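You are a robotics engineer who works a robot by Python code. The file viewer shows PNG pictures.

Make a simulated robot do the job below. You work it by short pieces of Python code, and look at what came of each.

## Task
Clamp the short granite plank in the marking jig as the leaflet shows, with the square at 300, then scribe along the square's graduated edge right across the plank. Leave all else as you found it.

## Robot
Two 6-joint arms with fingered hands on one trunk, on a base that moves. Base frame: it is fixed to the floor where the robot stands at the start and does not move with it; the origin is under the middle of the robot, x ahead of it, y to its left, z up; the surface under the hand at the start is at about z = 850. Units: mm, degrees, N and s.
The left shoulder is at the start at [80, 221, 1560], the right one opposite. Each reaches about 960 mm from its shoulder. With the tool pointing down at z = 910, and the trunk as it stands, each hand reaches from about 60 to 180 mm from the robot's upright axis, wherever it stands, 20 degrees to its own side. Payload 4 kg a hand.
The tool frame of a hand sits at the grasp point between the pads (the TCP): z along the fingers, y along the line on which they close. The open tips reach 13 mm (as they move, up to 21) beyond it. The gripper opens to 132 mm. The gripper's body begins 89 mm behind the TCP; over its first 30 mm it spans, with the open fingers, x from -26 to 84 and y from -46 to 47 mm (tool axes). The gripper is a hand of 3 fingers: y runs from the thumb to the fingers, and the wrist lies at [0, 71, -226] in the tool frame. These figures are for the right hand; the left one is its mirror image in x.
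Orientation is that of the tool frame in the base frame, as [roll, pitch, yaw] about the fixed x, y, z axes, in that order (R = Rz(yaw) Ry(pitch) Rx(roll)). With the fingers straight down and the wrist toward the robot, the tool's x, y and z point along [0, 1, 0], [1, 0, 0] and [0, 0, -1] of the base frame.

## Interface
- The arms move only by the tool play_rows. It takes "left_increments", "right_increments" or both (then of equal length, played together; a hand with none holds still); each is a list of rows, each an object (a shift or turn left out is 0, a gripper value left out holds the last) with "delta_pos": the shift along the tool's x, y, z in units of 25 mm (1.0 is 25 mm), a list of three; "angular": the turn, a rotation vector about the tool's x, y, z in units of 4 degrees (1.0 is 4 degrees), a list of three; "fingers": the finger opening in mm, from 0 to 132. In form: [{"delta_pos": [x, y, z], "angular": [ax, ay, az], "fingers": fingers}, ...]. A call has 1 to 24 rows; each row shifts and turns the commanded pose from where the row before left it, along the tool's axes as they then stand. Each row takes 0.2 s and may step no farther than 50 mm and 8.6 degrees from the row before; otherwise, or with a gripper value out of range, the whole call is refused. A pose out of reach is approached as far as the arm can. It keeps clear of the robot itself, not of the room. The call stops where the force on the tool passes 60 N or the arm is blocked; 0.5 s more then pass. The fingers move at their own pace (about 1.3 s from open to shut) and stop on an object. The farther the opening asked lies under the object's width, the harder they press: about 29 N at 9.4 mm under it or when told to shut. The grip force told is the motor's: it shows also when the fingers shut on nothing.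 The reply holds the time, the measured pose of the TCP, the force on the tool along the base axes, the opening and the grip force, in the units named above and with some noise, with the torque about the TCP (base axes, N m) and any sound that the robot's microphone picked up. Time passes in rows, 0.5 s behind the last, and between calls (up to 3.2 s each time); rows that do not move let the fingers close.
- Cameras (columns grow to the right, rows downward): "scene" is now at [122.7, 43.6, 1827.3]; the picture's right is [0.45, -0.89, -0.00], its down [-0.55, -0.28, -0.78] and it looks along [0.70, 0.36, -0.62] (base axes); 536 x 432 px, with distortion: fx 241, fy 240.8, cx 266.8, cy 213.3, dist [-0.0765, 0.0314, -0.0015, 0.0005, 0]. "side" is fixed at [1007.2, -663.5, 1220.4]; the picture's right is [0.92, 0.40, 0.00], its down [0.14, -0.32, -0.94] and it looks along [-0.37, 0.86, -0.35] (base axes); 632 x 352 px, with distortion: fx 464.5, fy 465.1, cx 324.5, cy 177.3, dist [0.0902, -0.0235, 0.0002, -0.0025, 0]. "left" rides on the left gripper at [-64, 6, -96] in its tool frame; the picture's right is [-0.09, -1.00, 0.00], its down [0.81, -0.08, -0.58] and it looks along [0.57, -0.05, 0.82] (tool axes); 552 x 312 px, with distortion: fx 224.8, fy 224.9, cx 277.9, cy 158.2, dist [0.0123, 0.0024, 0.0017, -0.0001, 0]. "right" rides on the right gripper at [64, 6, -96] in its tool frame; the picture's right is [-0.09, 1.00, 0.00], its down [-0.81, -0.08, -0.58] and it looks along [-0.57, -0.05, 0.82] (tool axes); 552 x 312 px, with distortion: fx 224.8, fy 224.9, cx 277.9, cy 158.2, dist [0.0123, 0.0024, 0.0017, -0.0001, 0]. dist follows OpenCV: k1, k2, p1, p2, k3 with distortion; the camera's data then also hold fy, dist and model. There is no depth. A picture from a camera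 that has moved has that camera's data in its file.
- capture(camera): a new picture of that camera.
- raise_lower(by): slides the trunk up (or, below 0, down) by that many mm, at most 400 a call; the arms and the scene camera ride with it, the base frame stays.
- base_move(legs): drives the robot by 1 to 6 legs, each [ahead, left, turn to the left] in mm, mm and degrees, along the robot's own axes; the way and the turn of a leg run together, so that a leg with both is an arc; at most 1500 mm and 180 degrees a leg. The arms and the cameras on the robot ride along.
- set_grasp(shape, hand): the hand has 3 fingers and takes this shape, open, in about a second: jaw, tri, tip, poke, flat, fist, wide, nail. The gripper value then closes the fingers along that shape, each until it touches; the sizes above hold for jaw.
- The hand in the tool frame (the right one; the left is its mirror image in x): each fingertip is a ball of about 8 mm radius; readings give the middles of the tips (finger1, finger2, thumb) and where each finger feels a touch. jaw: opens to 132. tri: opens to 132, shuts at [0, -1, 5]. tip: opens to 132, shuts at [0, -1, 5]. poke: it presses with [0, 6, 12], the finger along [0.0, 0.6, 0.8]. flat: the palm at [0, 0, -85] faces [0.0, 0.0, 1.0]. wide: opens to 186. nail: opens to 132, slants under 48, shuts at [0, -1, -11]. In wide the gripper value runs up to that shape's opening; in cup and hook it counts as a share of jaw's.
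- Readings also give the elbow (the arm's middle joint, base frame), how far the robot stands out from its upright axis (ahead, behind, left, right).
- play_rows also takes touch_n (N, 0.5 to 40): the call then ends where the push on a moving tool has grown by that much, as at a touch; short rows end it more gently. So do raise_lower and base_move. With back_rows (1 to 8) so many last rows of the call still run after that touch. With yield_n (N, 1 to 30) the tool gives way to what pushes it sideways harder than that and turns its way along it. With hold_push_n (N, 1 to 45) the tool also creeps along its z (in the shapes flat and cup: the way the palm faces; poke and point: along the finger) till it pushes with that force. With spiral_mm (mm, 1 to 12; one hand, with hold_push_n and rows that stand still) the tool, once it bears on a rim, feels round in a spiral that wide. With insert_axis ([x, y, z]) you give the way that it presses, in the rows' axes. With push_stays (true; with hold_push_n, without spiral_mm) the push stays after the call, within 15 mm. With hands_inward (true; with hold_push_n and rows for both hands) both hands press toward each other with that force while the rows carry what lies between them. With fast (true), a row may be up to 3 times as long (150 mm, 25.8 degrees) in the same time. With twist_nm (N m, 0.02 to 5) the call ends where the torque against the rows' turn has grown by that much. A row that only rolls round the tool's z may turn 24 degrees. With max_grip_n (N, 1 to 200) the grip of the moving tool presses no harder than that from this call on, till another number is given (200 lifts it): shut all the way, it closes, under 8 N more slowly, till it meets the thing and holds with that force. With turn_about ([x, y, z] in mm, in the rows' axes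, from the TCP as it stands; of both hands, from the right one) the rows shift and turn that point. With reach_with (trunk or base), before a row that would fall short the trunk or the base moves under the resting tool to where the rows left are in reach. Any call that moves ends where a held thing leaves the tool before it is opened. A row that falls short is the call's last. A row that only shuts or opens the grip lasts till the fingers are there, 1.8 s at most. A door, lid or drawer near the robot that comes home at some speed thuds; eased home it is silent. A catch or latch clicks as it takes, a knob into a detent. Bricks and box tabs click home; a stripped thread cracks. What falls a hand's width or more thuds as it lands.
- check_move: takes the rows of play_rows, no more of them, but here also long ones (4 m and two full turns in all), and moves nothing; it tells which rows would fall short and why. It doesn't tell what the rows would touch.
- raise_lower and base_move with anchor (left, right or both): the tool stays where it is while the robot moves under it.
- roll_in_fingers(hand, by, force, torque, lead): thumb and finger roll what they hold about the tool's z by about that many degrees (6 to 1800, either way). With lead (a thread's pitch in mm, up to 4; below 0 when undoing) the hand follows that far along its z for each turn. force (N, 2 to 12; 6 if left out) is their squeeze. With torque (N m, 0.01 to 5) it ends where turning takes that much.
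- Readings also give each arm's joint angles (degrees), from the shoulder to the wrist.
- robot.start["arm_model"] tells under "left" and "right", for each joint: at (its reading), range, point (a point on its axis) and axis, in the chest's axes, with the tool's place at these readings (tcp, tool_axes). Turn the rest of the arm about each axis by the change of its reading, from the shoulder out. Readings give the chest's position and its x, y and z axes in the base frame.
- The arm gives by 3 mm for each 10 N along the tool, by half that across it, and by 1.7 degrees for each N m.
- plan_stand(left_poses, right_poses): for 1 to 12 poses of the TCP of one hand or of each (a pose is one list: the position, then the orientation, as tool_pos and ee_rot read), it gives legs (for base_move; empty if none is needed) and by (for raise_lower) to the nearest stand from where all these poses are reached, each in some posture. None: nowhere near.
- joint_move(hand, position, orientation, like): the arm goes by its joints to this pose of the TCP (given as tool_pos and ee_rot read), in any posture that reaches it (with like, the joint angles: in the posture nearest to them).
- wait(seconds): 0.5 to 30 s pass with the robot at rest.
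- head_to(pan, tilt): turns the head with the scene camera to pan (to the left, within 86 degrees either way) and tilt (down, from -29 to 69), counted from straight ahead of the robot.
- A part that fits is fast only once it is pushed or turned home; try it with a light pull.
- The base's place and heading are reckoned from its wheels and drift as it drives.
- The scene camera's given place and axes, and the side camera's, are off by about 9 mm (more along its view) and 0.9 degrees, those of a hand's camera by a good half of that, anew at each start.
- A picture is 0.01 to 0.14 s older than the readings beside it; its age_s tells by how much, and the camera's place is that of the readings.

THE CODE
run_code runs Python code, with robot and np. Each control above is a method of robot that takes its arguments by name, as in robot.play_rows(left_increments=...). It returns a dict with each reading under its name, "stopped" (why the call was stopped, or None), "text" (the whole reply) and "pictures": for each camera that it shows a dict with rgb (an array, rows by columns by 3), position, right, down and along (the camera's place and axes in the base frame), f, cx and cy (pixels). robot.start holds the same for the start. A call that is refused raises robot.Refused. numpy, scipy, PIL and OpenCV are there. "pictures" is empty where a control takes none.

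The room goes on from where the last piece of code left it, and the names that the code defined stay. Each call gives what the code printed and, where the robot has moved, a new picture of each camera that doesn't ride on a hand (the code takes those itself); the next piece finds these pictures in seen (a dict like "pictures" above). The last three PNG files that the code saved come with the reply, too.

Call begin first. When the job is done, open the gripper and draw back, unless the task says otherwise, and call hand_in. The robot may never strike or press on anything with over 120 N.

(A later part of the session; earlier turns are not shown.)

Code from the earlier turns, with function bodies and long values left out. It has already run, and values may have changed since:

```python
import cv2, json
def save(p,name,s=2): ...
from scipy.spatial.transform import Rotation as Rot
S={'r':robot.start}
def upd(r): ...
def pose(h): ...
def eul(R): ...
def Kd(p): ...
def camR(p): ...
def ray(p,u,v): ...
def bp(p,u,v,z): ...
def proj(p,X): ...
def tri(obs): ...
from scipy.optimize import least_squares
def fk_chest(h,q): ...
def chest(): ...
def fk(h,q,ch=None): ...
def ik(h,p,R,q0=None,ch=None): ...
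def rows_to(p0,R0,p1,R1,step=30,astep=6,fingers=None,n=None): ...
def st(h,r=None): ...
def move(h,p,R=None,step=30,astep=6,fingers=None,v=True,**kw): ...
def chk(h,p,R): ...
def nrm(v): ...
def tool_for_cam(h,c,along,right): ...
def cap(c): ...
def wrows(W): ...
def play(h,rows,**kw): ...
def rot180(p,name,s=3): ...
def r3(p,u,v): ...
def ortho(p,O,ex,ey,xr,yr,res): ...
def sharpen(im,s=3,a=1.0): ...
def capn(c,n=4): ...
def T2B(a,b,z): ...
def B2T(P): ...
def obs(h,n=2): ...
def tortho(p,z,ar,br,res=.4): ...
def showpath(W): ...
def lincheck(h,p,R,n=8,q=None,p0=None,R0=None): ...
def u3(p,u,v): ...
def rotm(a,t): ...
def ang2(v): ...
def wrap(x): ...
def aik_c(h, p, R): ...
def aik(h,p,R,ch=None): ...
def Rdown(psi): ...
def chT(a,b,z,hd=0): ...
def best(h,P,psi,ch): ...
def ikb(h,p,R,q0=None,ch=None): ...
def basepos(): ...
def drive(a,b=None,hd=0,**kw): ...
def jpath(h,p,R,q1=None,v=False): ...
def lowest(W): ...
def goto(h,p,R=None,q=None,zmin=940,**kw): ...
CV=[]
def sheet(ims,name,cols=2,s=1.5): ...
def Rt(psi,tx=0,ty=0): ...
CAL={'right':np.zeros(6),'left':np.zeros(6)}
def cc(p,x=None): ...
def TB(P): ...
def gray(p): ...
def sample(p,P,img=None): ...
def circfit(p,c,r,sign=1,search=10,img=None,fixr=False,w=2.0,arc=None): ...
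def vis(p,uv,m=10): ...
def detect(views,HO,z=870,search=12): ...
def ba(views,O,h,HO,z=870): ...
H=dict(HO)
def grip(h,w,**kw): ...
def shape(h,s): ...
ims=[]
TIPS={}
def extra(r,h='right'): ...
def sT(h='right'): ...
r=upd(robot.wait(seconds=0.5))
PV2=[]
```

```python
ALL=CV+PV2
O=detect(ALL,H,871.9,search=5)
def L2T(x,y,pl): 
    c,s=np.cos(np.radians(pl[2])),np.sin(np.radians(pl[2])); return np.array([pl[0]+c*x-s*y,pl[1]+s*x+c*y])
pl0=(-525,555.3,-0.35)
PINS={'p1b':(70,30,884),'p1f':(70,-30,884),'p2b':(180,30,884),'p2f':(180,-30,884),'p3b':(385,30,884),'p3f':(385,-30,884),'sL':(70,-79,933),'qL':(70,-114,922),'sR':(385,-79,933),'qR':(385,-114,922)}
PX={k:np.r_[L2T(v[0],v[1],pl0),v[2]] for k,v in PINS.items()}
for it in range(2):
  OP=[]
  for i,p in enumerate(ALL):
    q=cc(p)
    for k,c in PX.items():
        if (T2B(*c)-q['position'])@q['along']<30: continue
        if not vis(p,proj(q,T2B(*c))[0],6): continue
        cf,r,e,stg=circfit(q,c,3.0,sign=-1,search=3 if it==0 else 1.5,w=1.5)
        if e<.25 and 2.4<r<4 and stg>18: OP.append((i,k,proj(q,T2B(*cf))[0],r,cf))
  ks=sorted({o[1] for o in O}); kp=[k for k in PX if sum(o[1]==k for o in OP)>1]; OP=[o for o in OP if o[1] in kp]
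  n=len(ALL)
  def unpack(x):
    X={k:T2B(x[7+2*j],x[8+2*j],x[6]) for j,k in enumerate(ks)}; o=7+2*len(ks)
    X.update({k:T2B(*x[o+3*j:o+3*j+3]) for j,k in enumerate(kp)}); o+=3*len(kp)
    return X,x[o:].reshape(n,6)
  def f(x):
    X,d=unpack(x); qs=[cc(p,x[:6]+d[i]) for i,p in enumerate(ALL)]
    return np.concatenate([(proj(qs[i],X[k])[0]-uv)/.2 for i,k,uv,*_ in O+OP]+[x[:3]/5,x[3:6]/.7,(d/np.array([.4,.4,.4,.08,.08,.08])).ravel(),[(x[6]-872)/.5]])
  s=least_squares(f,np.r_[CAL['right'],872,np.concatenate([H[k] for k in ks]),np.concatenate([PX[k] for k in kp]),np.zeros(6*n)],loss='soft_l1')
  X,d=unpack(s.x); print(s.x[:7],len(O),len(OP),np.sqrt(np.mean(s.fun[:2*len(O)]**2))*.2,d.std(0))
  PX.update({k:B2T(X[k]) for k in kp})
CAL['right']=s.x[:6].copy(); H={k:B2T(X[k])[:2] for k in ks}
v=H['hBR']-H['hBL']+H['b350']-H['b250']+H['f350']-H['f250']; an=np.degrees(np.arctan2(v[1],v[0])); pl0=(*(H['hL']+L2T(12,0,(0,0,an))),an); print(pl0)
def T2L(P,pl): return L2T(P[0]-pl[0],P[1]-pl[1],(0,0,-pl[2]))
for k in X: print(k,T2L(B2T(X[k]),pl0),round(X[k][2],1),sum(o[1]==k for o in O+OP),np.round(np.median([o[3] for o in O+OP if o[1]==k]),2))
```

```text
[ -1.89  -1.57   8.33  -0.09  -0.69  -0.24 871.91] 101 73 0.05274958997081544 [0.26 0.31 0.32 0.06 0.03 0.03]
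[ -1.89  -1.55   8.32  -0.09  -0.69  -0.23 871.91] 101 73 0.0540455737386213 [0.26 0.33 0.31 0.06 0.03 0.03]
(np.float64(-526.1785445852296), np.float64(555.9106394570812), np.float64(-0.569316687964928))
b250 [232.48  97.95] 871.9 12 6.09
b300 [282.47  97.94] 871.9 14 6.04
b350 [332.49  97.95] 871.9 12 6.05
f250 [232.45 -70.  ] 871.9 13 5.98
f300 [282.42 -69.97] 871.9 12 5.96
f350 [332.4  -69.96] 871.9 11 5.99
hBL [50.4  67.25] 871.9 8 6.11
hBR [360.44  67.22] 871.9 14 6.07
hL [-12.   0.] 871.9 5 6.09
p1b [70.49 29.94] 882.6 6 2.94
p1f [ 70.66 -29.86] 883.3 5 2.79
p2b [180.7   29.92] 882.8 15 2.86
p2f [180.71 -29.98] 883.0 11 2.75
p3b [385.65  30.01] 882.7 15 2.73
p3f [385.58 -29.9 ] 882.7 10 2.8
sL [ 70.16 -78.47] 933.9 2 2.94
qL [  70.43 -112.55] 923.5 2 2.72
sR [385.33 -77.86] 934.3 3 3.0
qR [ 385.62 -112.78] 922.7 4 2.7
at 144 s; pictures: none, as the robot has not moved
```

```python
PM={'hL':(-12.4,0,872),'hBL':(50,67.25,872),'hBR':(360,67.25,872),'b250':(232,98,872),'b300':(282,98,872),'b350':(332,98,872),'f250':(232,-70,872),'f300':(282,-70,872),'f350':(332,-70,872),
 'p1b':(70.1,30,883),'p1f':(70.1,-30,883),'p2b':(180.2,30,883),'p2f':(180.2,-30,883),'p3b':(385.1,30,883),'p3f':(385.1,-30,883),'sL':(70,-78,934),'qL':(70,-112.6,923),'sR':(385,-78,934),'qR':(385,-112.6,923)}
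S['pl']=np.array([pl0[0]+.45,pl0[1],pl0[2]]); S['pl0']=S['pl'].copy()
def PT_(k,pl=None):
    pl=S['pl'] if pl is None else pl; v=PM[k] if isinstance(k,str) else k; return np.r_[L2T(v[0],v[1],pl),v[2]]
def rel(a,b,z):  # position relative to base, table axes
    a0,b0,_=basepos(); return T2B(a0+a,b0+b,z)
goto('right',rel(200,560,1070),Rt(0,40,0)); goto('right',rel(300,520,1040),Rt(90,0,0)); print(sT())
drive(0,40); print(sT())
TV2=[obs('right',3)]
goto('right',T2B(340,620,1040),Rt(90,0,15)); upd(robot.wait(seconds=.5)); TV2.append(obs('right',3)); print(sT())
goto('right',T2B(240,620,990),Rt(90,0,5)); upd(robot.wait(seconds=.5)); TV2.append(obs('right',3)); print(sT())
for i,p in enumerate(TV2): rot180(p,f'a{i}.png')
```

```text
right T[ -97.5   523.97 1039.6 ] psi 90.1 tilt [-0.2 -0.2] F[-0.46  0.55 -0.6 ] M[0.03 0.   0.04] w 131.0 gf 0.1 stop None []
base [-3.6 36.8 -0.4] None []
right T[ 305.75  556.17 1039.1 ] psi 89.1 tilt [-0.  0.] F[ 0.39 -1.16  0.6 ] M[ 0.02 -0.02  0.01] w 131.0 gf 0.0 stop None []
right T[ 341.01  621.33 1041.8 ] psi 89.9 tilt [ -0.13 -14.73] F[0.27 0.18 0.21] M[-0.   -0.01 -0.01] w 131.0 gf 0.0 stop None []
right T[240.61 619.68 991.  ] psi 89.9 tilt [-0.11 -5.09] F[-0.12 -0.23  0.02] M[-0.05 -0.02  0.02] w 131.0 gf 0.1 stop None []
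at 158 s; pictures: scene, side, a0.png, a1.png, a2.png
```

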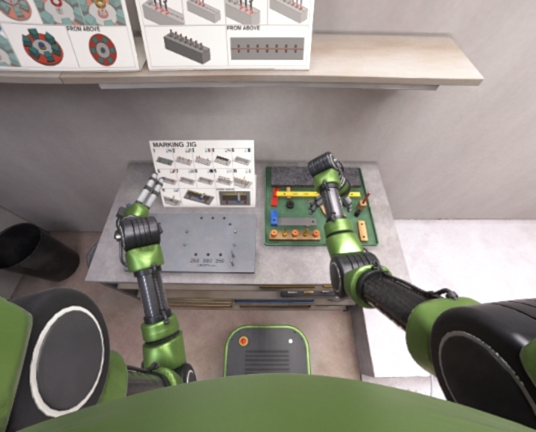

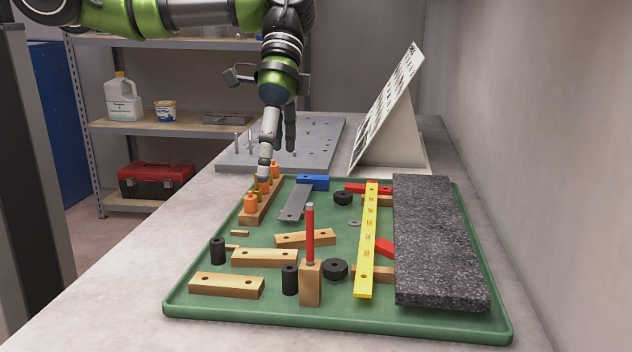

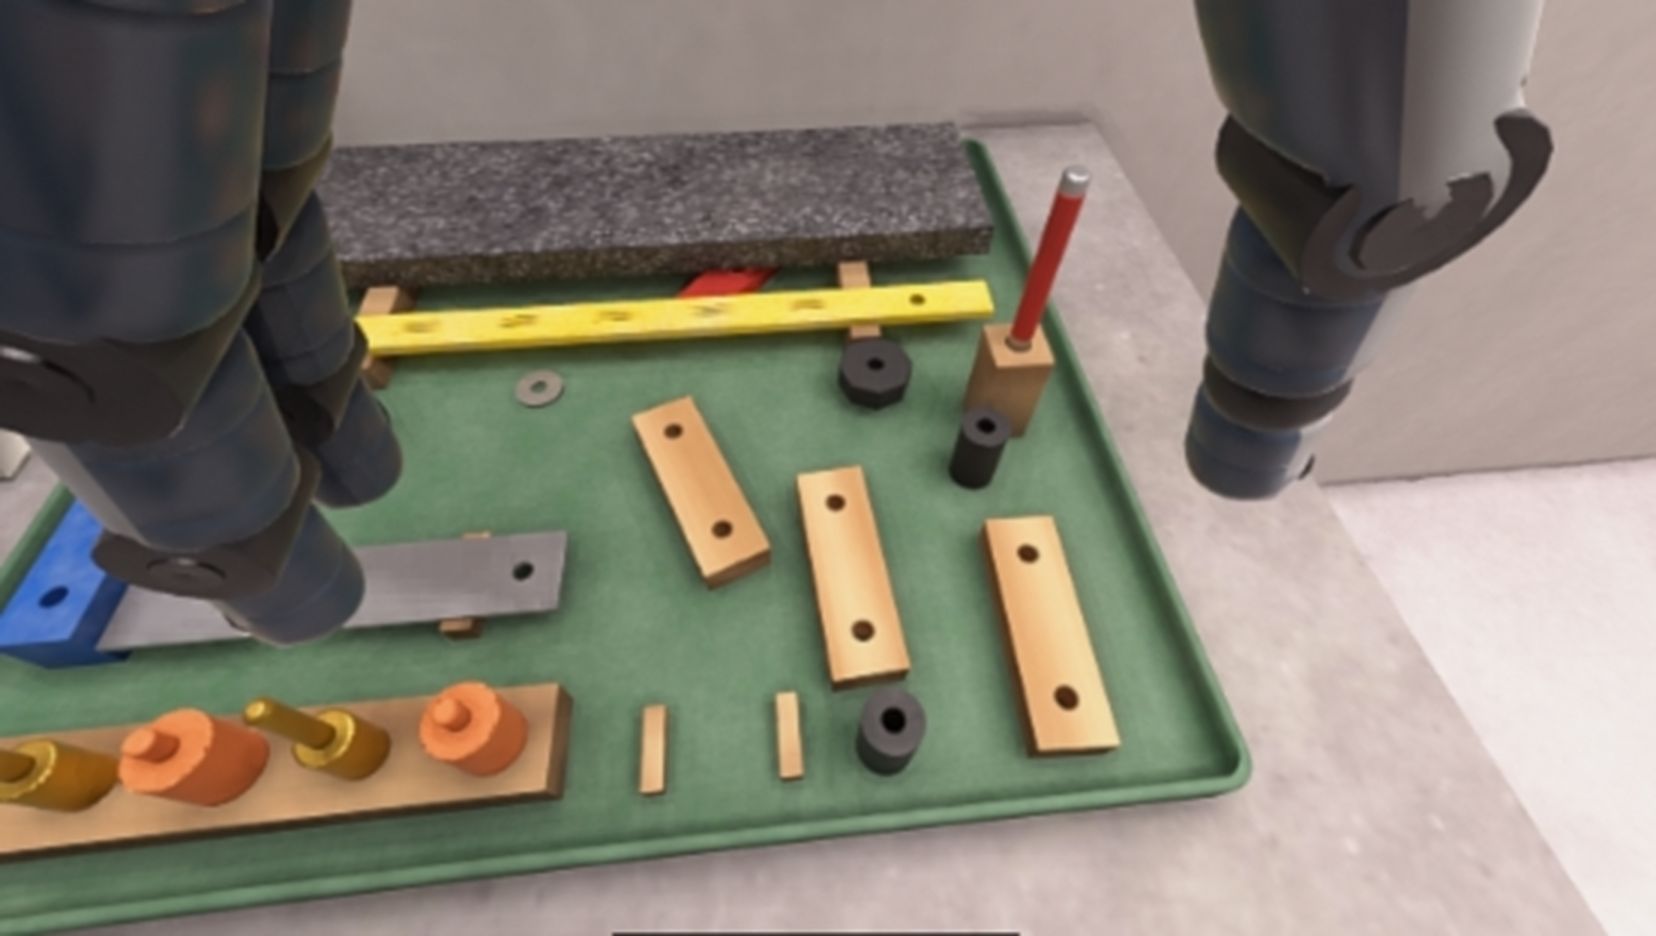

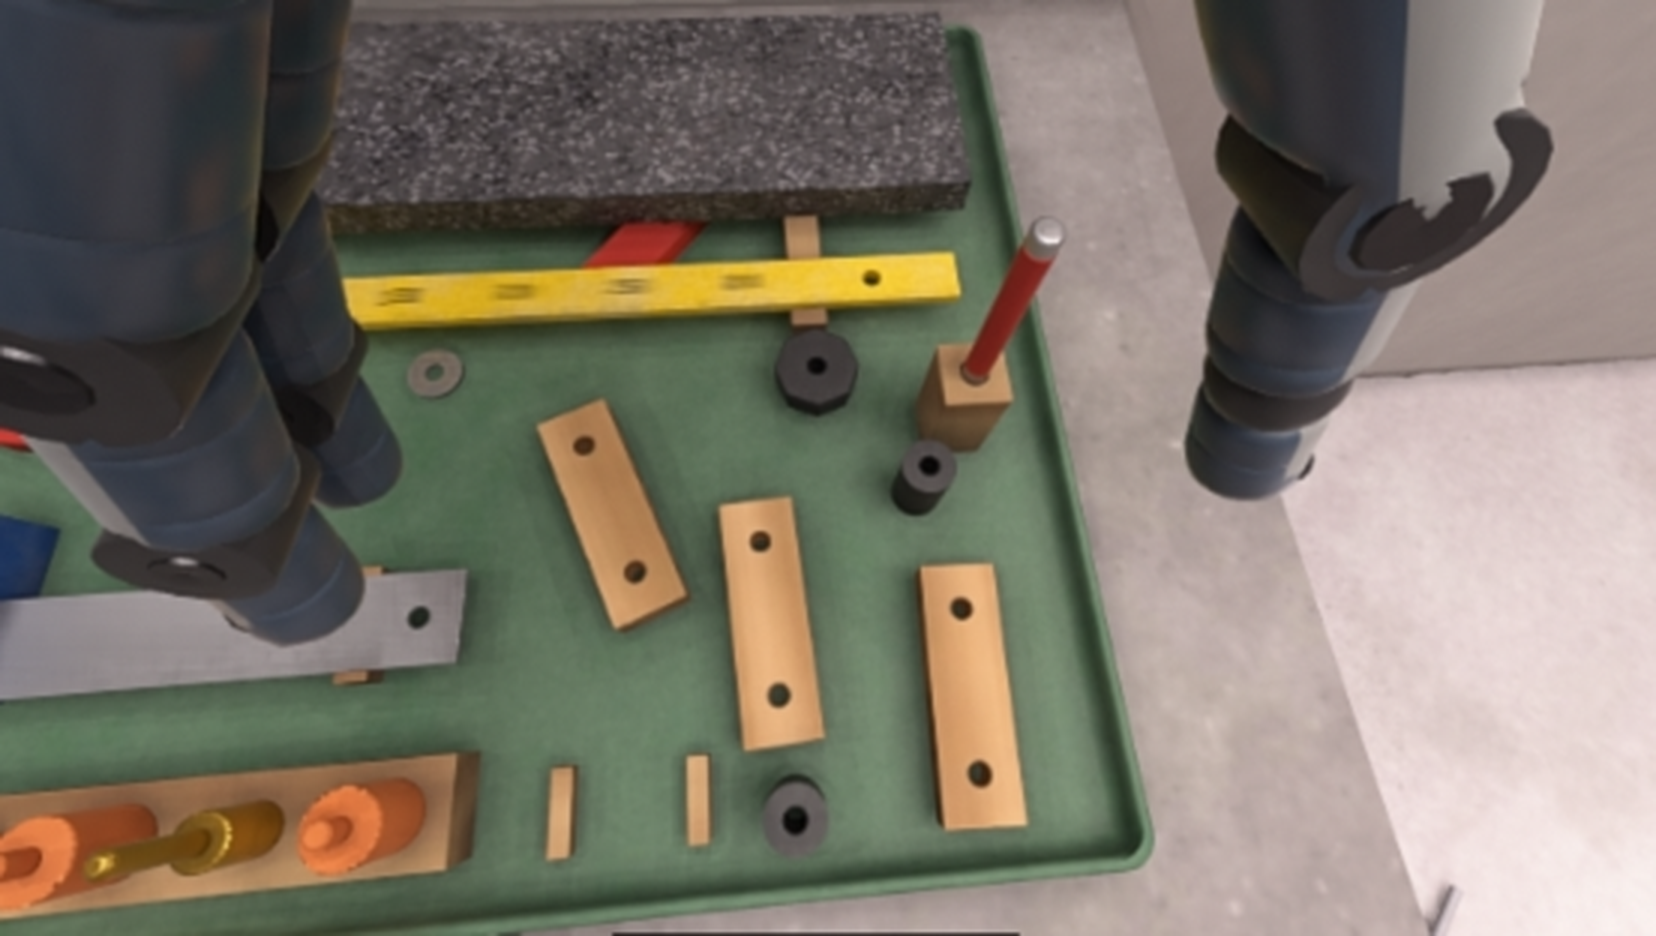

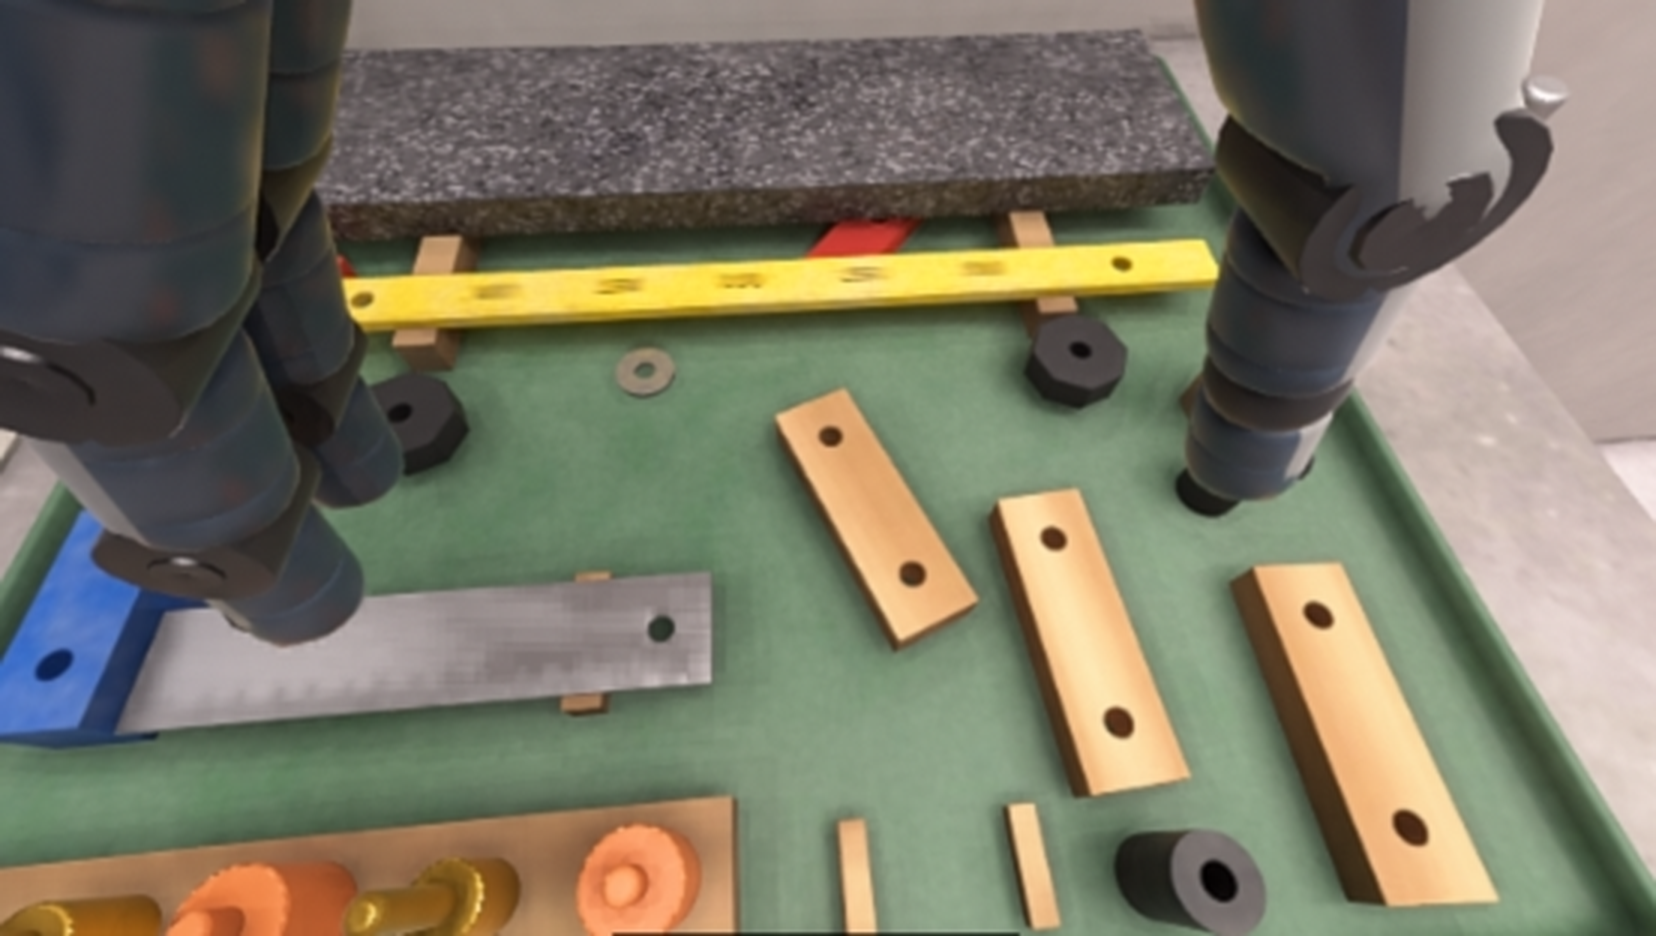

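```python
Q=[cc(p) for p in TV2]
G={'B1b':{0:(673,430),1:(584,445),2:(830,436)},'B1f':{0:(721,528),1:(635,572),2:(912,573)},'B2b':{0:(835,502),1:(760,541),2:(1053,538)},'B2f':{0:(862,630),1:(778,695),2:(1118,722)},'B3b':{0:(1027,553),1:(961,608),2:(1318,614)},'B3f':{0:(1065,697),1:(979,773),2:(1410,828)},
'post1':{0:(893,719),1:(795,820),2:(1218,880)},'post2':{0:(986,425),1:(929,465)},'k2':{0:(875,364),1:(817,365),2:(1080,349)},'w1':{0:(539,388),1:(434,373),2:(645,370)},'sqB':{0:(522,570),1:(419,617),2:(661,628)},'sqS':{0:(53,597),2:(54,664)},
'ruR':{0:(917,299),1:(871,277),2:(1122,264)},'plFR':{0:(993,226),1:(969,181),2:(1218,168)},'plFRb':{0:(988,252),1:(964,208),2:(1200,202)},'plBR':{0:(955,122),1:(940,14),2:(1140,29)},'scr':{0:(1075,176),1:(1046,232),2:(1545,90)},'hold':{0:(1054,363),1:(1012,402)},
'o3':{0:(449,711),1:(316,835),2:(621,886)},'g2':{0:(257,711),1:(98,868),2:(362,915)},'rackBR':{0:(557,684),1:(458,753),2:(733,797)},'rackBRb':{0:(572,692),1:(480,751)},'B3FR':{0:(1119,744),1:(1027,824),2:(1498,900)},'B3FL':{0:(1037,751),1:(944,829),2:(1388,906)},'B3BL':{0:(986,520),1:(920,567),2:(1254,566)},'B3FLb':{0:(1029,756),2:(1348,902)},'slpR':{0:(881,335),1:(827,322)},'stickB':{0:(803,777),1:(710,845),2:(1059,925)}}
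TR={}
for k,o in G.items():
    X,e=tri([r3(Q[i],*uv) for i,uv in o.items()]); TR[k]=B2T(X); print(k,B2T(X),np.round(e,1))
def mcirc(Qs,c,r,sign=1,search=2,img=None,v=False,**kw):
    c=np.array(c,float)
    for it in range(2):
        ob=[];rs=[]
        for q in Qs:
            if not vis(q,proj(q,T2B(*c))[0],6): continue
            cf,rr,e,stg=circfit(q,c,r,sign,search,img=None if img is None else img(q),**kw)
            if v: print(cf,rr,e,stg)
            if e<.35: ob.append((q,*proj(q,T2B(*cf))[0])); rs.append(rr)
        if len(ob)<2: return None
        X,e=tri(ob); c=B2T(X)
    return c,np.mean(rs),np.round(e,2)
for k in ['B1b','B1f','B2b','B2f','B3b','B3f']:
    o=mcirc(Q,TR[k],4.5); print(k,o); TR[k]=o[0]
```

```text
B1b [255.54 700.3  871.16] [0.5 0.7 0.2]
B1f [277.09 643.99 871.66] [0.6 0.7 0.2]
B2b [327.59 652.34 871.31] [0.3 0.3 0.1]
B2f [330.85 592.35 871.37] [0.3 0.2 0.1]
B3b [405.27 618.3  872.25] [0.3 0.2 0.2]
B3f [402.19 558.52 871.93] [0.3 0.4 0.5]
post1 [334.23 552.73 891.91] [0.3 0.2 0.2]
post2 [396.67 671.99 892.72] [0. 0.]
k2 [357.37 728.   877.05] [0.4 0.6 0.4]
w1 [183.06 746.75 857.79] [0.3 0.7 0.7]
sqB [194.09 633.88 869.27] [0.7 0.8 0.1]
sqS [ 23.51 636.46 879.57] [0.1 0.1]
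ruR [386.1  768.8  880.89] [0.1 0.1 0.1]
plFR [434.37 806.35 896.15] [0.  0.1 0.1]
plFRb [435.88 806.53 878.35] [0.4 0.4 0.1]
plBR [437.27 915.15 895.43] [0.6 1.  0.9]
scr [413.66 700.7  993.97] [0.7 0.1 0.6]
hold [427.06 688.   912.02] [0.1 0.1]
o3 [195.07 565.52 911.28] [0.5 0.1 0.4]
g2 [151.36 565.79 928.58] [0.4 0.9 0.5]
rackBR [215.55 583.05 873.79] [0.8 0.6 0.4]
rackBRb [217.5  583.31 861.39] [1. 1.]
B3FR [416.58 540.61 871.22] [0.4 0.4 0.4]
B3FL [386.63 541.68 871.44] [0.6 0.5 0.5]
B3BL [391.62 635.88 872.33] [0.2 0.1 0.2]
B3FLb [386.72 541.97 857.67] [0.6 0.6]
slpR [364.32 750.86 874.03] [0.2 0.2]
stickB [302.52 543.77 861.01] [0.2 0.3 0.2]
B1b (array([255.46, 700.05, 871.15]), np.float64(4.306555532496907), array([0.36, 0.57, 0.28]))
B1f (array([277.1 , 644.07, 871.07]), np.float64(4.3336126458017405), array([0.29, 0.3 , 0.07]))
B2b (array([327.59, 652.29, 871.26]), np.float64(4.269658461177712), array([0.23, 0.25, 0.12]))
B2f (array([331.06, 592.32, 871.15]), np.float64(4.341261644370428), array([0.23, 0.18, 0.11]))
B3b (array([405.42, 618.21, 872.  ]), np.float64(4.302888776796011), array([0.21, 0.1 , 0.11]))
B3f (array([402.48, 558.46, 871.76]), np.float64(4.373641327439896), array([0.18, 0.25, 0.25]))
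at 158 s; pictures: none, as the robot has not moved
```

```python
def camtool(h):
    p=cap(h); p['h']=h; q=cc(p); P,R=pose(h)
    t=dict(q); t['position']=R.T@(q['position']-P)
    for k in ('right','down','along'): t[k]=R.T@q[k]
    return t
CT={'right':camtool('right')}; print(CT['right']['position'])
for n,(u,v) in dict(tip=(323,216),ring=(284,250),ringout=(262,232),j=(165,325),jout=(103,335),low=(97,430)).items():
    o,w=ray(CT['right'],u/1.4,v/1.4); print(n,o+w*(0-o[0])/w[0])
def fine(h,P,R=None,tol=.35,n=3,**kw):
    for i in range(n):
        p0,R0=pose(h); R1=R0 if R is None else R
        if np.linalg.norm(p0-P)<tol and Rot.from_matrix(R0.T@R1).magnitude()<np.radians(.25): break
        move(h,P,R1,v=False,**kw)
def psi_of(v):  # direction of a table-frame vector as psi
    return np.degrees(np.arctan2(-v[0],v[1]))
c=(TR['B3b']+TR['B3f'])/2; psi=psi_of(TR['B3b']-TR['B3f'])+90; print(c,psi)
goto('right',T2B(c[0]-10,c[1]-10,1000),Rdown(psi)); grip('right',46)
move('right',T2B(c[0],c[1],910),Rdown(psi),v=False); fine('right',T2B(c[0],c[1],910),Rdown(psi)); print(sT())
p=obs('right'); q=cc(p)
hb=circfit(q,(*TR['B3b'][:2],871.3),4.3,search=3); hf=circfit(q,(*TR['B3f'][:2],871.3),4.3,search=3); print(hb,hf)
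rot180(p,'a0.png',2)
```

```text
[ 60.09   5.5  -88.63]
tip [  0.   -24.76   3.36]
ring [  0.   -33.79 -14.19]
ringout [  0.   -44.48  -3.7 ]
j [  0.   -56.07 -40.06]
jout [ -0.   -70.48 -41.86]
low [  0.   -54.71 -62.83]
[403.95 588.33 871.88] 87.18543922492088
right T[404.39 589.52 907.4 ] psi 87.1 tilt [-0.1   0.01] F[ 0.33 -0.31 -0.1 ] M[ 0.02 -0.01 -0.05] w 45.9 gf 0.0 stop None []
(array([405.34, 619.39, 871.3 ]), np.float64(4.534204426984423), 0.008012352493079078, 94.53767395019531) (array([402.28, 558.92, 871.3 ]), np.float64(4.590104438797607), 0.0029100077834538496, 118.00395965576172)
at 165 s; pictures: scene, side, a0.png
```

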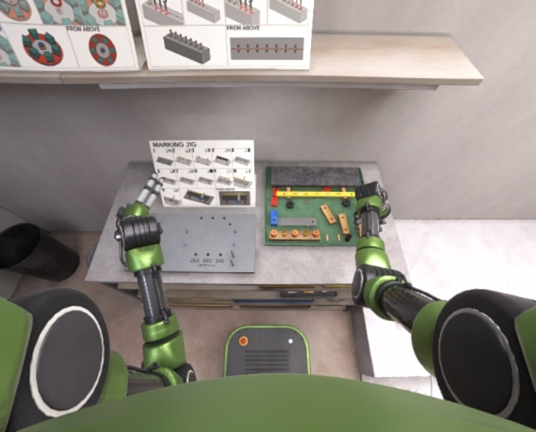

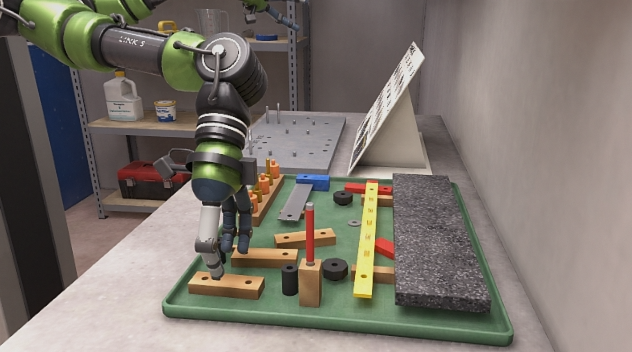

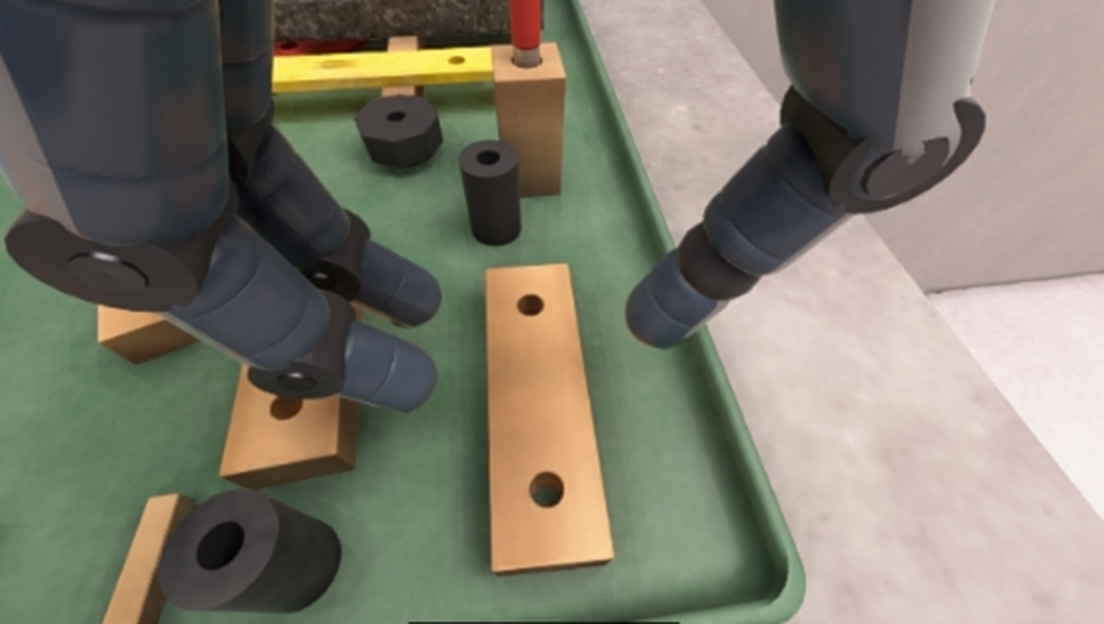

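```python
def step(h,d,**kw):
    P,R=pose(h); return move(h,P+T2B(*d),v=False,**kw)
def TP(h='right'): return B2T(pose(h)[0])
print(TP())
for i in range(2): upd(robot.wait(seconds=1)); print('wait',TP())
for d in [(0,0,2),(0,0,2),(0,0,-2),(1,0,0),(1,0,0),(-1,0,0),(-1,0,0),(0,1,0),(0,1,0),(0,-1,0),(0,-1,0),(0,0,0)]:
    p0=TP(); step('right',d); p1=TP(); upd(robot.wait(seconds=.5)); print(d,p1-p0,TP()-p0,S['r']['right_joint angles'],S['r']['chest position'])
```

```text
[404.39 589.52 907.4 ]
wait [404.58 589.47 907.6 ]
wait [404.58 589.47 907.6 ]
(0, 0, 2) [-0.08  0.44  3.1 ] [-0.17  0.47  3.2 ] [13.6, 18.4, 0.0, 64.7, -40.1, -77.5, -94.2] [36.5, 17.6, 1559.6]
(0, 0, 2) [ 1.38 -0.62  1.5 ] [ 1.35 -0.71  1.6 ] [13.6, 18.4, 0.0, 65.2, -40.1, -77.8, -94.5] [36.5, 17.6, 1559.6]
(0, 0, -2) [-0.26  0.18 -1.  ] [-0.13  0.25 -1.  ] [13.8, 18.4, 0.0, 64.9, -40.1, -77.5, -94.5] [36.5, 17.6, 1559.6]
(1, 0, 0) [ 1.46  1.76 -0.2 ] [ 1.2   1.94 -0.2 ] [13.9, 18.7, 0.0, 64.5, -40.1, -77.3, -94.4] [36.5, 17.6, 1559.6]
(1, 0, 0) [ 1.15 -1.38 -0.6 ] [ 1.28 -1.32 -0.6 ] [14.0, 18.7, 0.0, 64.4, -40.1, -77.2, -94.5] [36.5, 17.6, 1559.6]
(-1, 0, 0) [-0.27 -0.55  2.  ] [-0.39 -0.61  2.  ] [13.9, 18.5, 0.0, 64.8, -40.1, -77.4, -94.6] [36.5, 17.6, 1559.6]
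(-1, 0, 0) [-2.01 -0.45 -0.6 ] [-2.13 -0.52 -0.6 ] [13.7, 18.4, 0.0, 65.0, -40.1, -77.6, -94.5] [36.5, 17.6, 1559.6]
(0, 1, 0) [-0.36  1.25  0.4 ] [-0.3   1.45  0.6 ] [13.7, 18.6, 0.0, 65.0, -40.1, -77.7, -94.5] [36.5, 17.6, 1559.6]
(0, 1, 0) [-1.01 -0.95 -0.3 ] [-1.15 -0.7  -0.2 ] [13.6, 18.7, 0.0, 64.8, -40.1, -77.7, -94.4] [36.5, 17.6, 1559.6]
(0, -1, 0) [ 0.35  1.88 -0.3 ] [ 0.51  1.73 -0.4 ] [13.6, 18.6, 0.0, 64.9, -40.1, -77.6, -94.4] [36.5, 17.6, 1559.6]
(0, -1, 0) [ 1.36 -1.76  0.4 ] [ 1.49 -2.01  0.3 ] [13.7, 18.4, 0.0, 65.2, -40.1, -77.7, -94.5] [36.5, 17.6, 1559.6]
(0, 0, 0) [-0.1   0.03  0.  ] [-0.1   0.03  0.  ] [13.7, 18.4, 0.0, 65.2, -40.1, -77.7, -94.5] [36.5, 17.6, 1559.6]
at 180 s; pictures: scene, side
```

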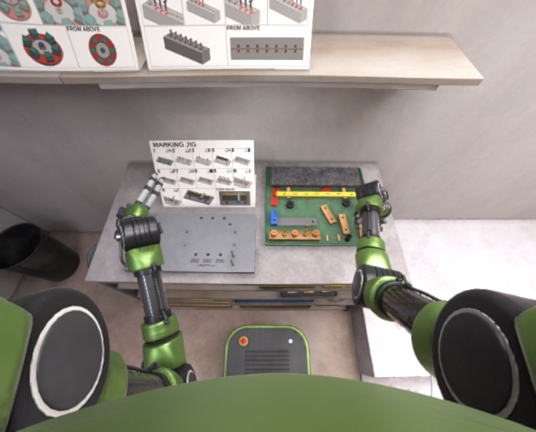

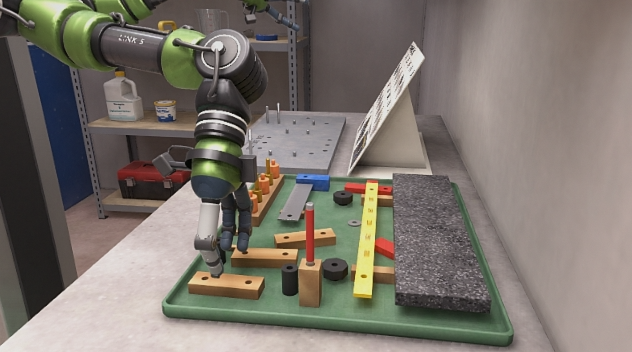

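```python
for d,kw in [((0,0,.05),{}),((0,0,-.05),{}),((0,0,.2),{}),((0,0,-.2),{}),((0,0,.5),{}),((0,0,-.5),{}),((0,0,4),dict(step=.4)),((0,0,-4),dict(step=.4)),((0,0,4),dict(step=.4)),((0,0,-4),dict(step=.4)),((0,0,4),dict(step=2,touch_n=5)),((0,0,-4),dict(step=2,touch_n=5)),((0,0,4),dict(step=2,touch_n=5)),((0,0,-4),dict(step=2,touch_n=5))]:
    p0=TP(); R=pose('right')[1]
    n=max(1,int(round(np.linalg.norm(d)/kw.get('step',30)))); k2={k:v for k,v in kw.items() if k!='step'}
    play('right',[{'delta_pos':[0,0,-d[2]/n/25]}]*n,**k2); print(d,kw,TP()-p0-np.array(d),S['r']['right_ee_rot'])
```

```text
(0, 0, 0.05) {} [-1.94  0.16 -0.85] [179.9, 0.0, -166.4]
(0, 0, -0.05) {} [-0.19  0.06 -0.05] [179.9, 0.0, -166.3]
(0, 0, 0.2) {} [-0.38  0.11  2.  ] [179.9, 0.0, -166.4]
(0, 0, -0.2) {} [ 0.7 -0.1 -0.7] [179.9, 0.0, -166.4]
(0, 0, 0.5) {} [ 0.06  0.19 -0.6 ] [179.9, 0.0, -166.4]
(0, 0, -0.5) {} [0.  0.  0.6] [179.9, 0.0, -166.4]
(0, 0, 4) {'step': 0.4} [ 0.72 -0.74 -0.6 ] [179.9, 0.0, -166.3]
(0, 0, -4) {'step': 0.4} [-1.29 -0.14 -0.1 ] [179.9, 0.0, -166.4]
(0, 0, 4) {'step': 0.4} [1.42 0.93 0.7 ] [179.9, 0.0, -166.3]
(0, 0, -4) {'step': 0.4} [-0.78  0.54 -0.4 ] [179.9, 0.0, -166.4]
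(0, 0, 4) {'step': 2, 'touch_n': 5} [ 0.16 -1.92 -0.2 ] [179.9, 0.1, -166.4]
(0, 0, -4) {'step': 2, 'touch_n': 5} [ 0.18 -0.78 -1.1 ] [179.9, -0.1, -166.3]
(0, 0, 4) {'step': 2, 'touch_n': 5} [-0.36  1.25  1.3 ] [179.9, 0.1, -166.4]
(0, 0, -4) {'step': 2, 'touch_n': 5} [ 0.69  0.21 -0.8 ] [179.9, 0.0, -166.3]
at 195 s; pictures: scene, side
```

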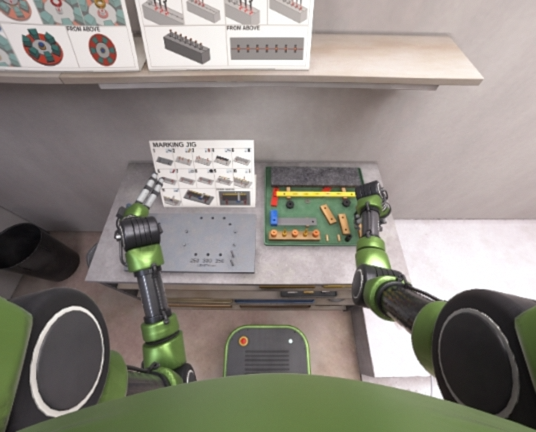

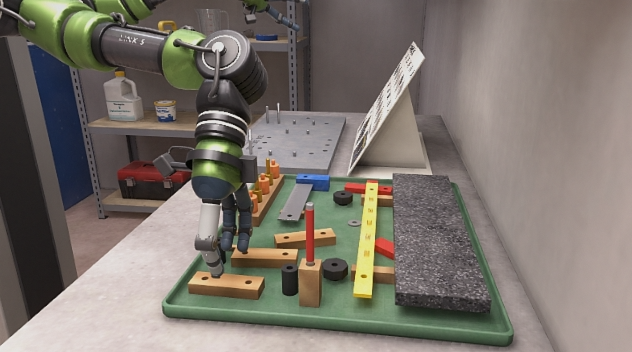

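```python
CMD={}
def cmd_reset(h=None):
    for k in ([h] if h else ['left','right']): CMD[k]=[pose(k)[0],1]
cmd_reset()
def mv(h,Pt,R=None,step=25,astep=5,fingers=None,**kw):
    """Pt in table coords; rows from the estimated commanded position"""
    P=T2B(*Pt); p0,R0=pose(h); c,k=CMD[h]
    if np.linalg.norm(c-p0)>4 and not kw.pop('loaded',False): c,k=p0,1
    kw.pop('loaded',None)
    if R is None or Rot.from_matrix(R0.T@R).magnitude()<np.radians(.22): R=R0
    r=play(h,rows_to(c,R0,P,R,step,astep,fingers),**kw)
    m=pose(h)[0]
    if r['stopped'] or 'out of reach' in r['text'] or 'hold_push_n' in kw or 'yield_n' in kw: CMD[h]=[m,1]
    else:
        k=min(k+1,5) if np.linalg.norm(P-c)<60 else 2
        CMD[h]=[P+(m-P)/k,k] if np.linalg.norm(B2T(r[h+'_force']))<3.5 or S.get('heavy') else [P,k]
    return r
def CP(h='right'): return B2T(CMD[h][0])
def settle(h,Pt,R=None,n=2):
    for i in range(n): mv(h,np.array(Pt)+[0,0,.02*(-1)**i],R)
_goto=goto
def goto(h,p,R=None,**kw):
    r=_goto(h,p,R,**kw); cmd_reset(h); return r
_drive=drive
def drive(*a,**kw):
    r=_drive(*a,**kw); cmd_reset(); return r
c=(hb[0]+hf[0])/2; c[1]-=.3; psi=psi_of(hb[0]-hf[0])+90; print(c,psi)
mv('right',(c[0],c[1],890),Rdown(psi)); mv('right',(c[0],c[1],878),Rdown(psi)); r=mv('right',(c[0],c[1],870.5),step=4,touch_n=4); print(sT())
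r=grip('right',0,max_grip_n=15); print(sT(),r['right_fingertips']); print(r['text'])
```

```text
[403.81 588.85 871.3 ] 87.10131198276642
right T[403.94 588.72 870.8 ] psi 87.1 tilt [-0.2   0.01] F[ 0.12 -0.66  2.2 ] M[-0.01  0.06 -0.03] w 46.3 gf 0.1 stop None ['right_touch: [[10.1, 30.9, 15.0], -, -]']
right T[404.06 588.79 871.1 ] psi 87.2 tilt [-0.2   0.01] F[-0.7   0.02  2.39] M[ 0.04  0.04 -0.01] w 25.5 gf 5.3 stop None ['right_touch: [[11.9, 17.3, 7.6], [-11.2, 19.1, 9.7], [-0.1, -18.1, 7.6]]'] [[11.8, 21.6, 5.4], [-12.6, 21.8, 6.3], [0.8, -21.8, 4.3]]
time_s: 198.4
left_tool_pos: [428.5, 528.5, 1192.0]
left_ee_rot: [119.9, -50.9, 92.0]
left_force: [0.4, -0.2, 0.4]
left_mean force: [-0.15, 0.21, 0.21]
left_torque: [0.01, -0.01, 0.0]
left_grip_width: 131.7
left_grip_force: 0.1
left_shape: jaw
left_fingertips: [[-12.5, 73.6, 4.8], [11.9, 73.7, 4.9], [0.2, -74.5, 3.8]]
left_joint angles: [15.4, -15.7, 0.0, 131.3, -29.7, -70.2, -40.7]
left_elbow: [-6.1, 217.4, 1187.6]
right_tool_pos: [679.3, -220.2, 871.1]
right_ee_rot: [179.8, 0.0, -166.3]
right_force: [0.7, 0.5, 3.3]
right_mean force: [-0.18, 0.68, 2.39]
right_torque: [0.05, -0.03, -0.01]
right_grip_width: 25.5
right_grip_force: 5.3
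right_shape: jaw
right_fingertips: [[11.8, 21.6, 5.4], [-12.6, 21.8, 6.3], [0.8, -21.8, 4.3]]
right_touch: [[11.9, 17.3, 7.6], [-11.2, 19.1, 9.7], [-0.1, -18.1, 7.6]]
right_joint angles: [13.6, 20.8, 0.0, 54.3, -41.5, -71.3, -88.7]
right_elbow: [339.8, -167.9, 1220.4]
right joints allow a turn about the tool's z of: [50.0, -60.0]
trunk travel left (down, up): [-812.0, 28.0]
robot x, y, heading: [34.2, 14.0, 16.2]
stands out: [598.0, 290.0, 457.0, 471.0]
chest position: [35.8, 16.9, 1560.4]
chest axes: [[0.961, 0.2765, -0.0016], [-0.2765, 0.961, 0.0], [0.0015, 0.0005, 1.0]]
head pan, tilt: [0.1, 60.0]
at 198 s; pictures: scene, side
```

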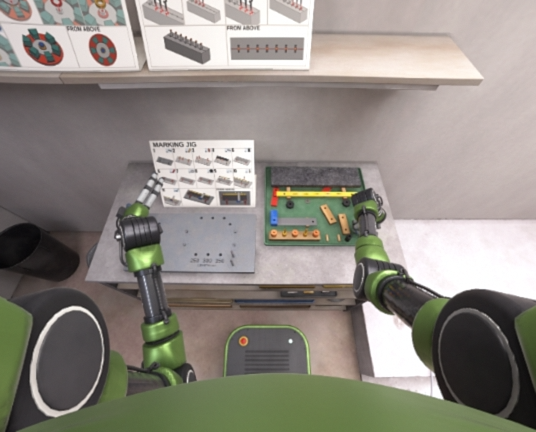

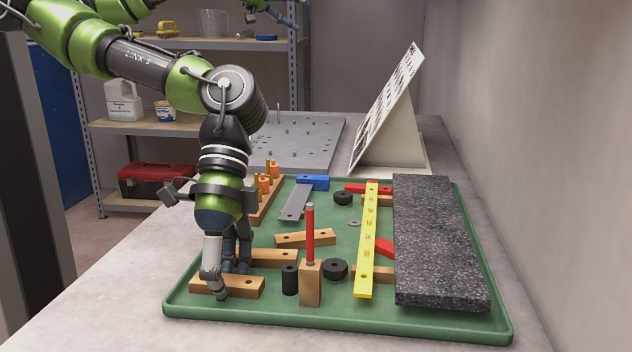

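```python
r=upd(robot.wait(seconds=1)); print(sT(),r['right_fingertips'])
p0=obs('right'); q=cc(p0)
h0=[circfit(q,x[0],4.5,search=3)[0] for x in (hb,hf)]; print(h0)
P,R=pose('right'); print('in tool',[R.T@(T2B(*x)-P) for x in h0])
c0=CP(); mv('right',c0+[0,0,12],step=4); mv('right',c0+[0,0,40]); print(sT(),S['r']['right_fingertips'])
def pair_in_hand(p,guess,r,d,v=True):
    """two holes at a known distance d on a (nearly) level face; returns tool coords"""
    q=cc(p); P,R=p['tp'],p['tR']; g=[B2T(P+R@x) for x in guess]
    o=[circfit(q,x,r,search=3) for x in g]; pts=[T2B(*x[0]) for x in o]
    s=d/np.linalg.norm(pts[0]-pts[1]); cam=q['position']
    if v: print('fit',[(round(x[1],2),round(x[2],3)) for x in o],'scale',round(s,4))
    return [R.T@(x-P) for x in pts],[R.T@(cam+(x-cam)*s-P) for x in pts]
g0=[R.T@(T2B(*x)-P) for x in h0]
p=obs('right'); print(pair_in_hand(p,g0,4.5,60)); rot180(p,'a0.png',2)
```

```text
right T[404.04 588.69 870.4 ] psi 87.2 tilt [-0.2   0.01] F[-0.67 -0.05  2.14] M[0.02 0.06 0.  ] w 27.0 gf 14.5 stop None ['right_touch: [[12.6, 16.1, 5.5], [-10.9, 16.0, 7.1], [0.0, -14.1, 3.5]]'] [[11.6, 21.0, 5.5], [-11.4, 21.2, 4.4], [0.3, -21.3, 3.0]]
[array([403.93, 617.64, 871.3 ]), array([400.66, 557.43, 871.3 ])]
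in tool [array([-28.91,   1.52,  -0.89]), array([31.39,  1.85, -0.89])]
right T[403.18 588.63 910.5 ] psi 87.1 tilt [-0.1   0.01] F[-0.29  0.09 -0.1 ] M[0.03 0.01 0.02] w 27.0 gf 14.6 stop None ['right_touch: [[12.9, 14.6, 5.1], [-10.4, 14.9, 5.4], [0.3, -14.7, 3.0]]'] [[11.6, 21.0, 5.5], [-11.4, 21.2, 4.4], [0.3, -21.3, 3.0]]
fit [(np.float64(4.52), 0.098), (np.float64(4.64), 0.005)] scale 0.9894
([array([-29.83,   0.41,  -0.9 ]), array([30.81,  0.68, -0.9 ])], [array([-28.87,   0.44,  -1.82]), array([31.13,  0.71, -1.82])])
at 201 s; pictures: scene, side, a0.png
```

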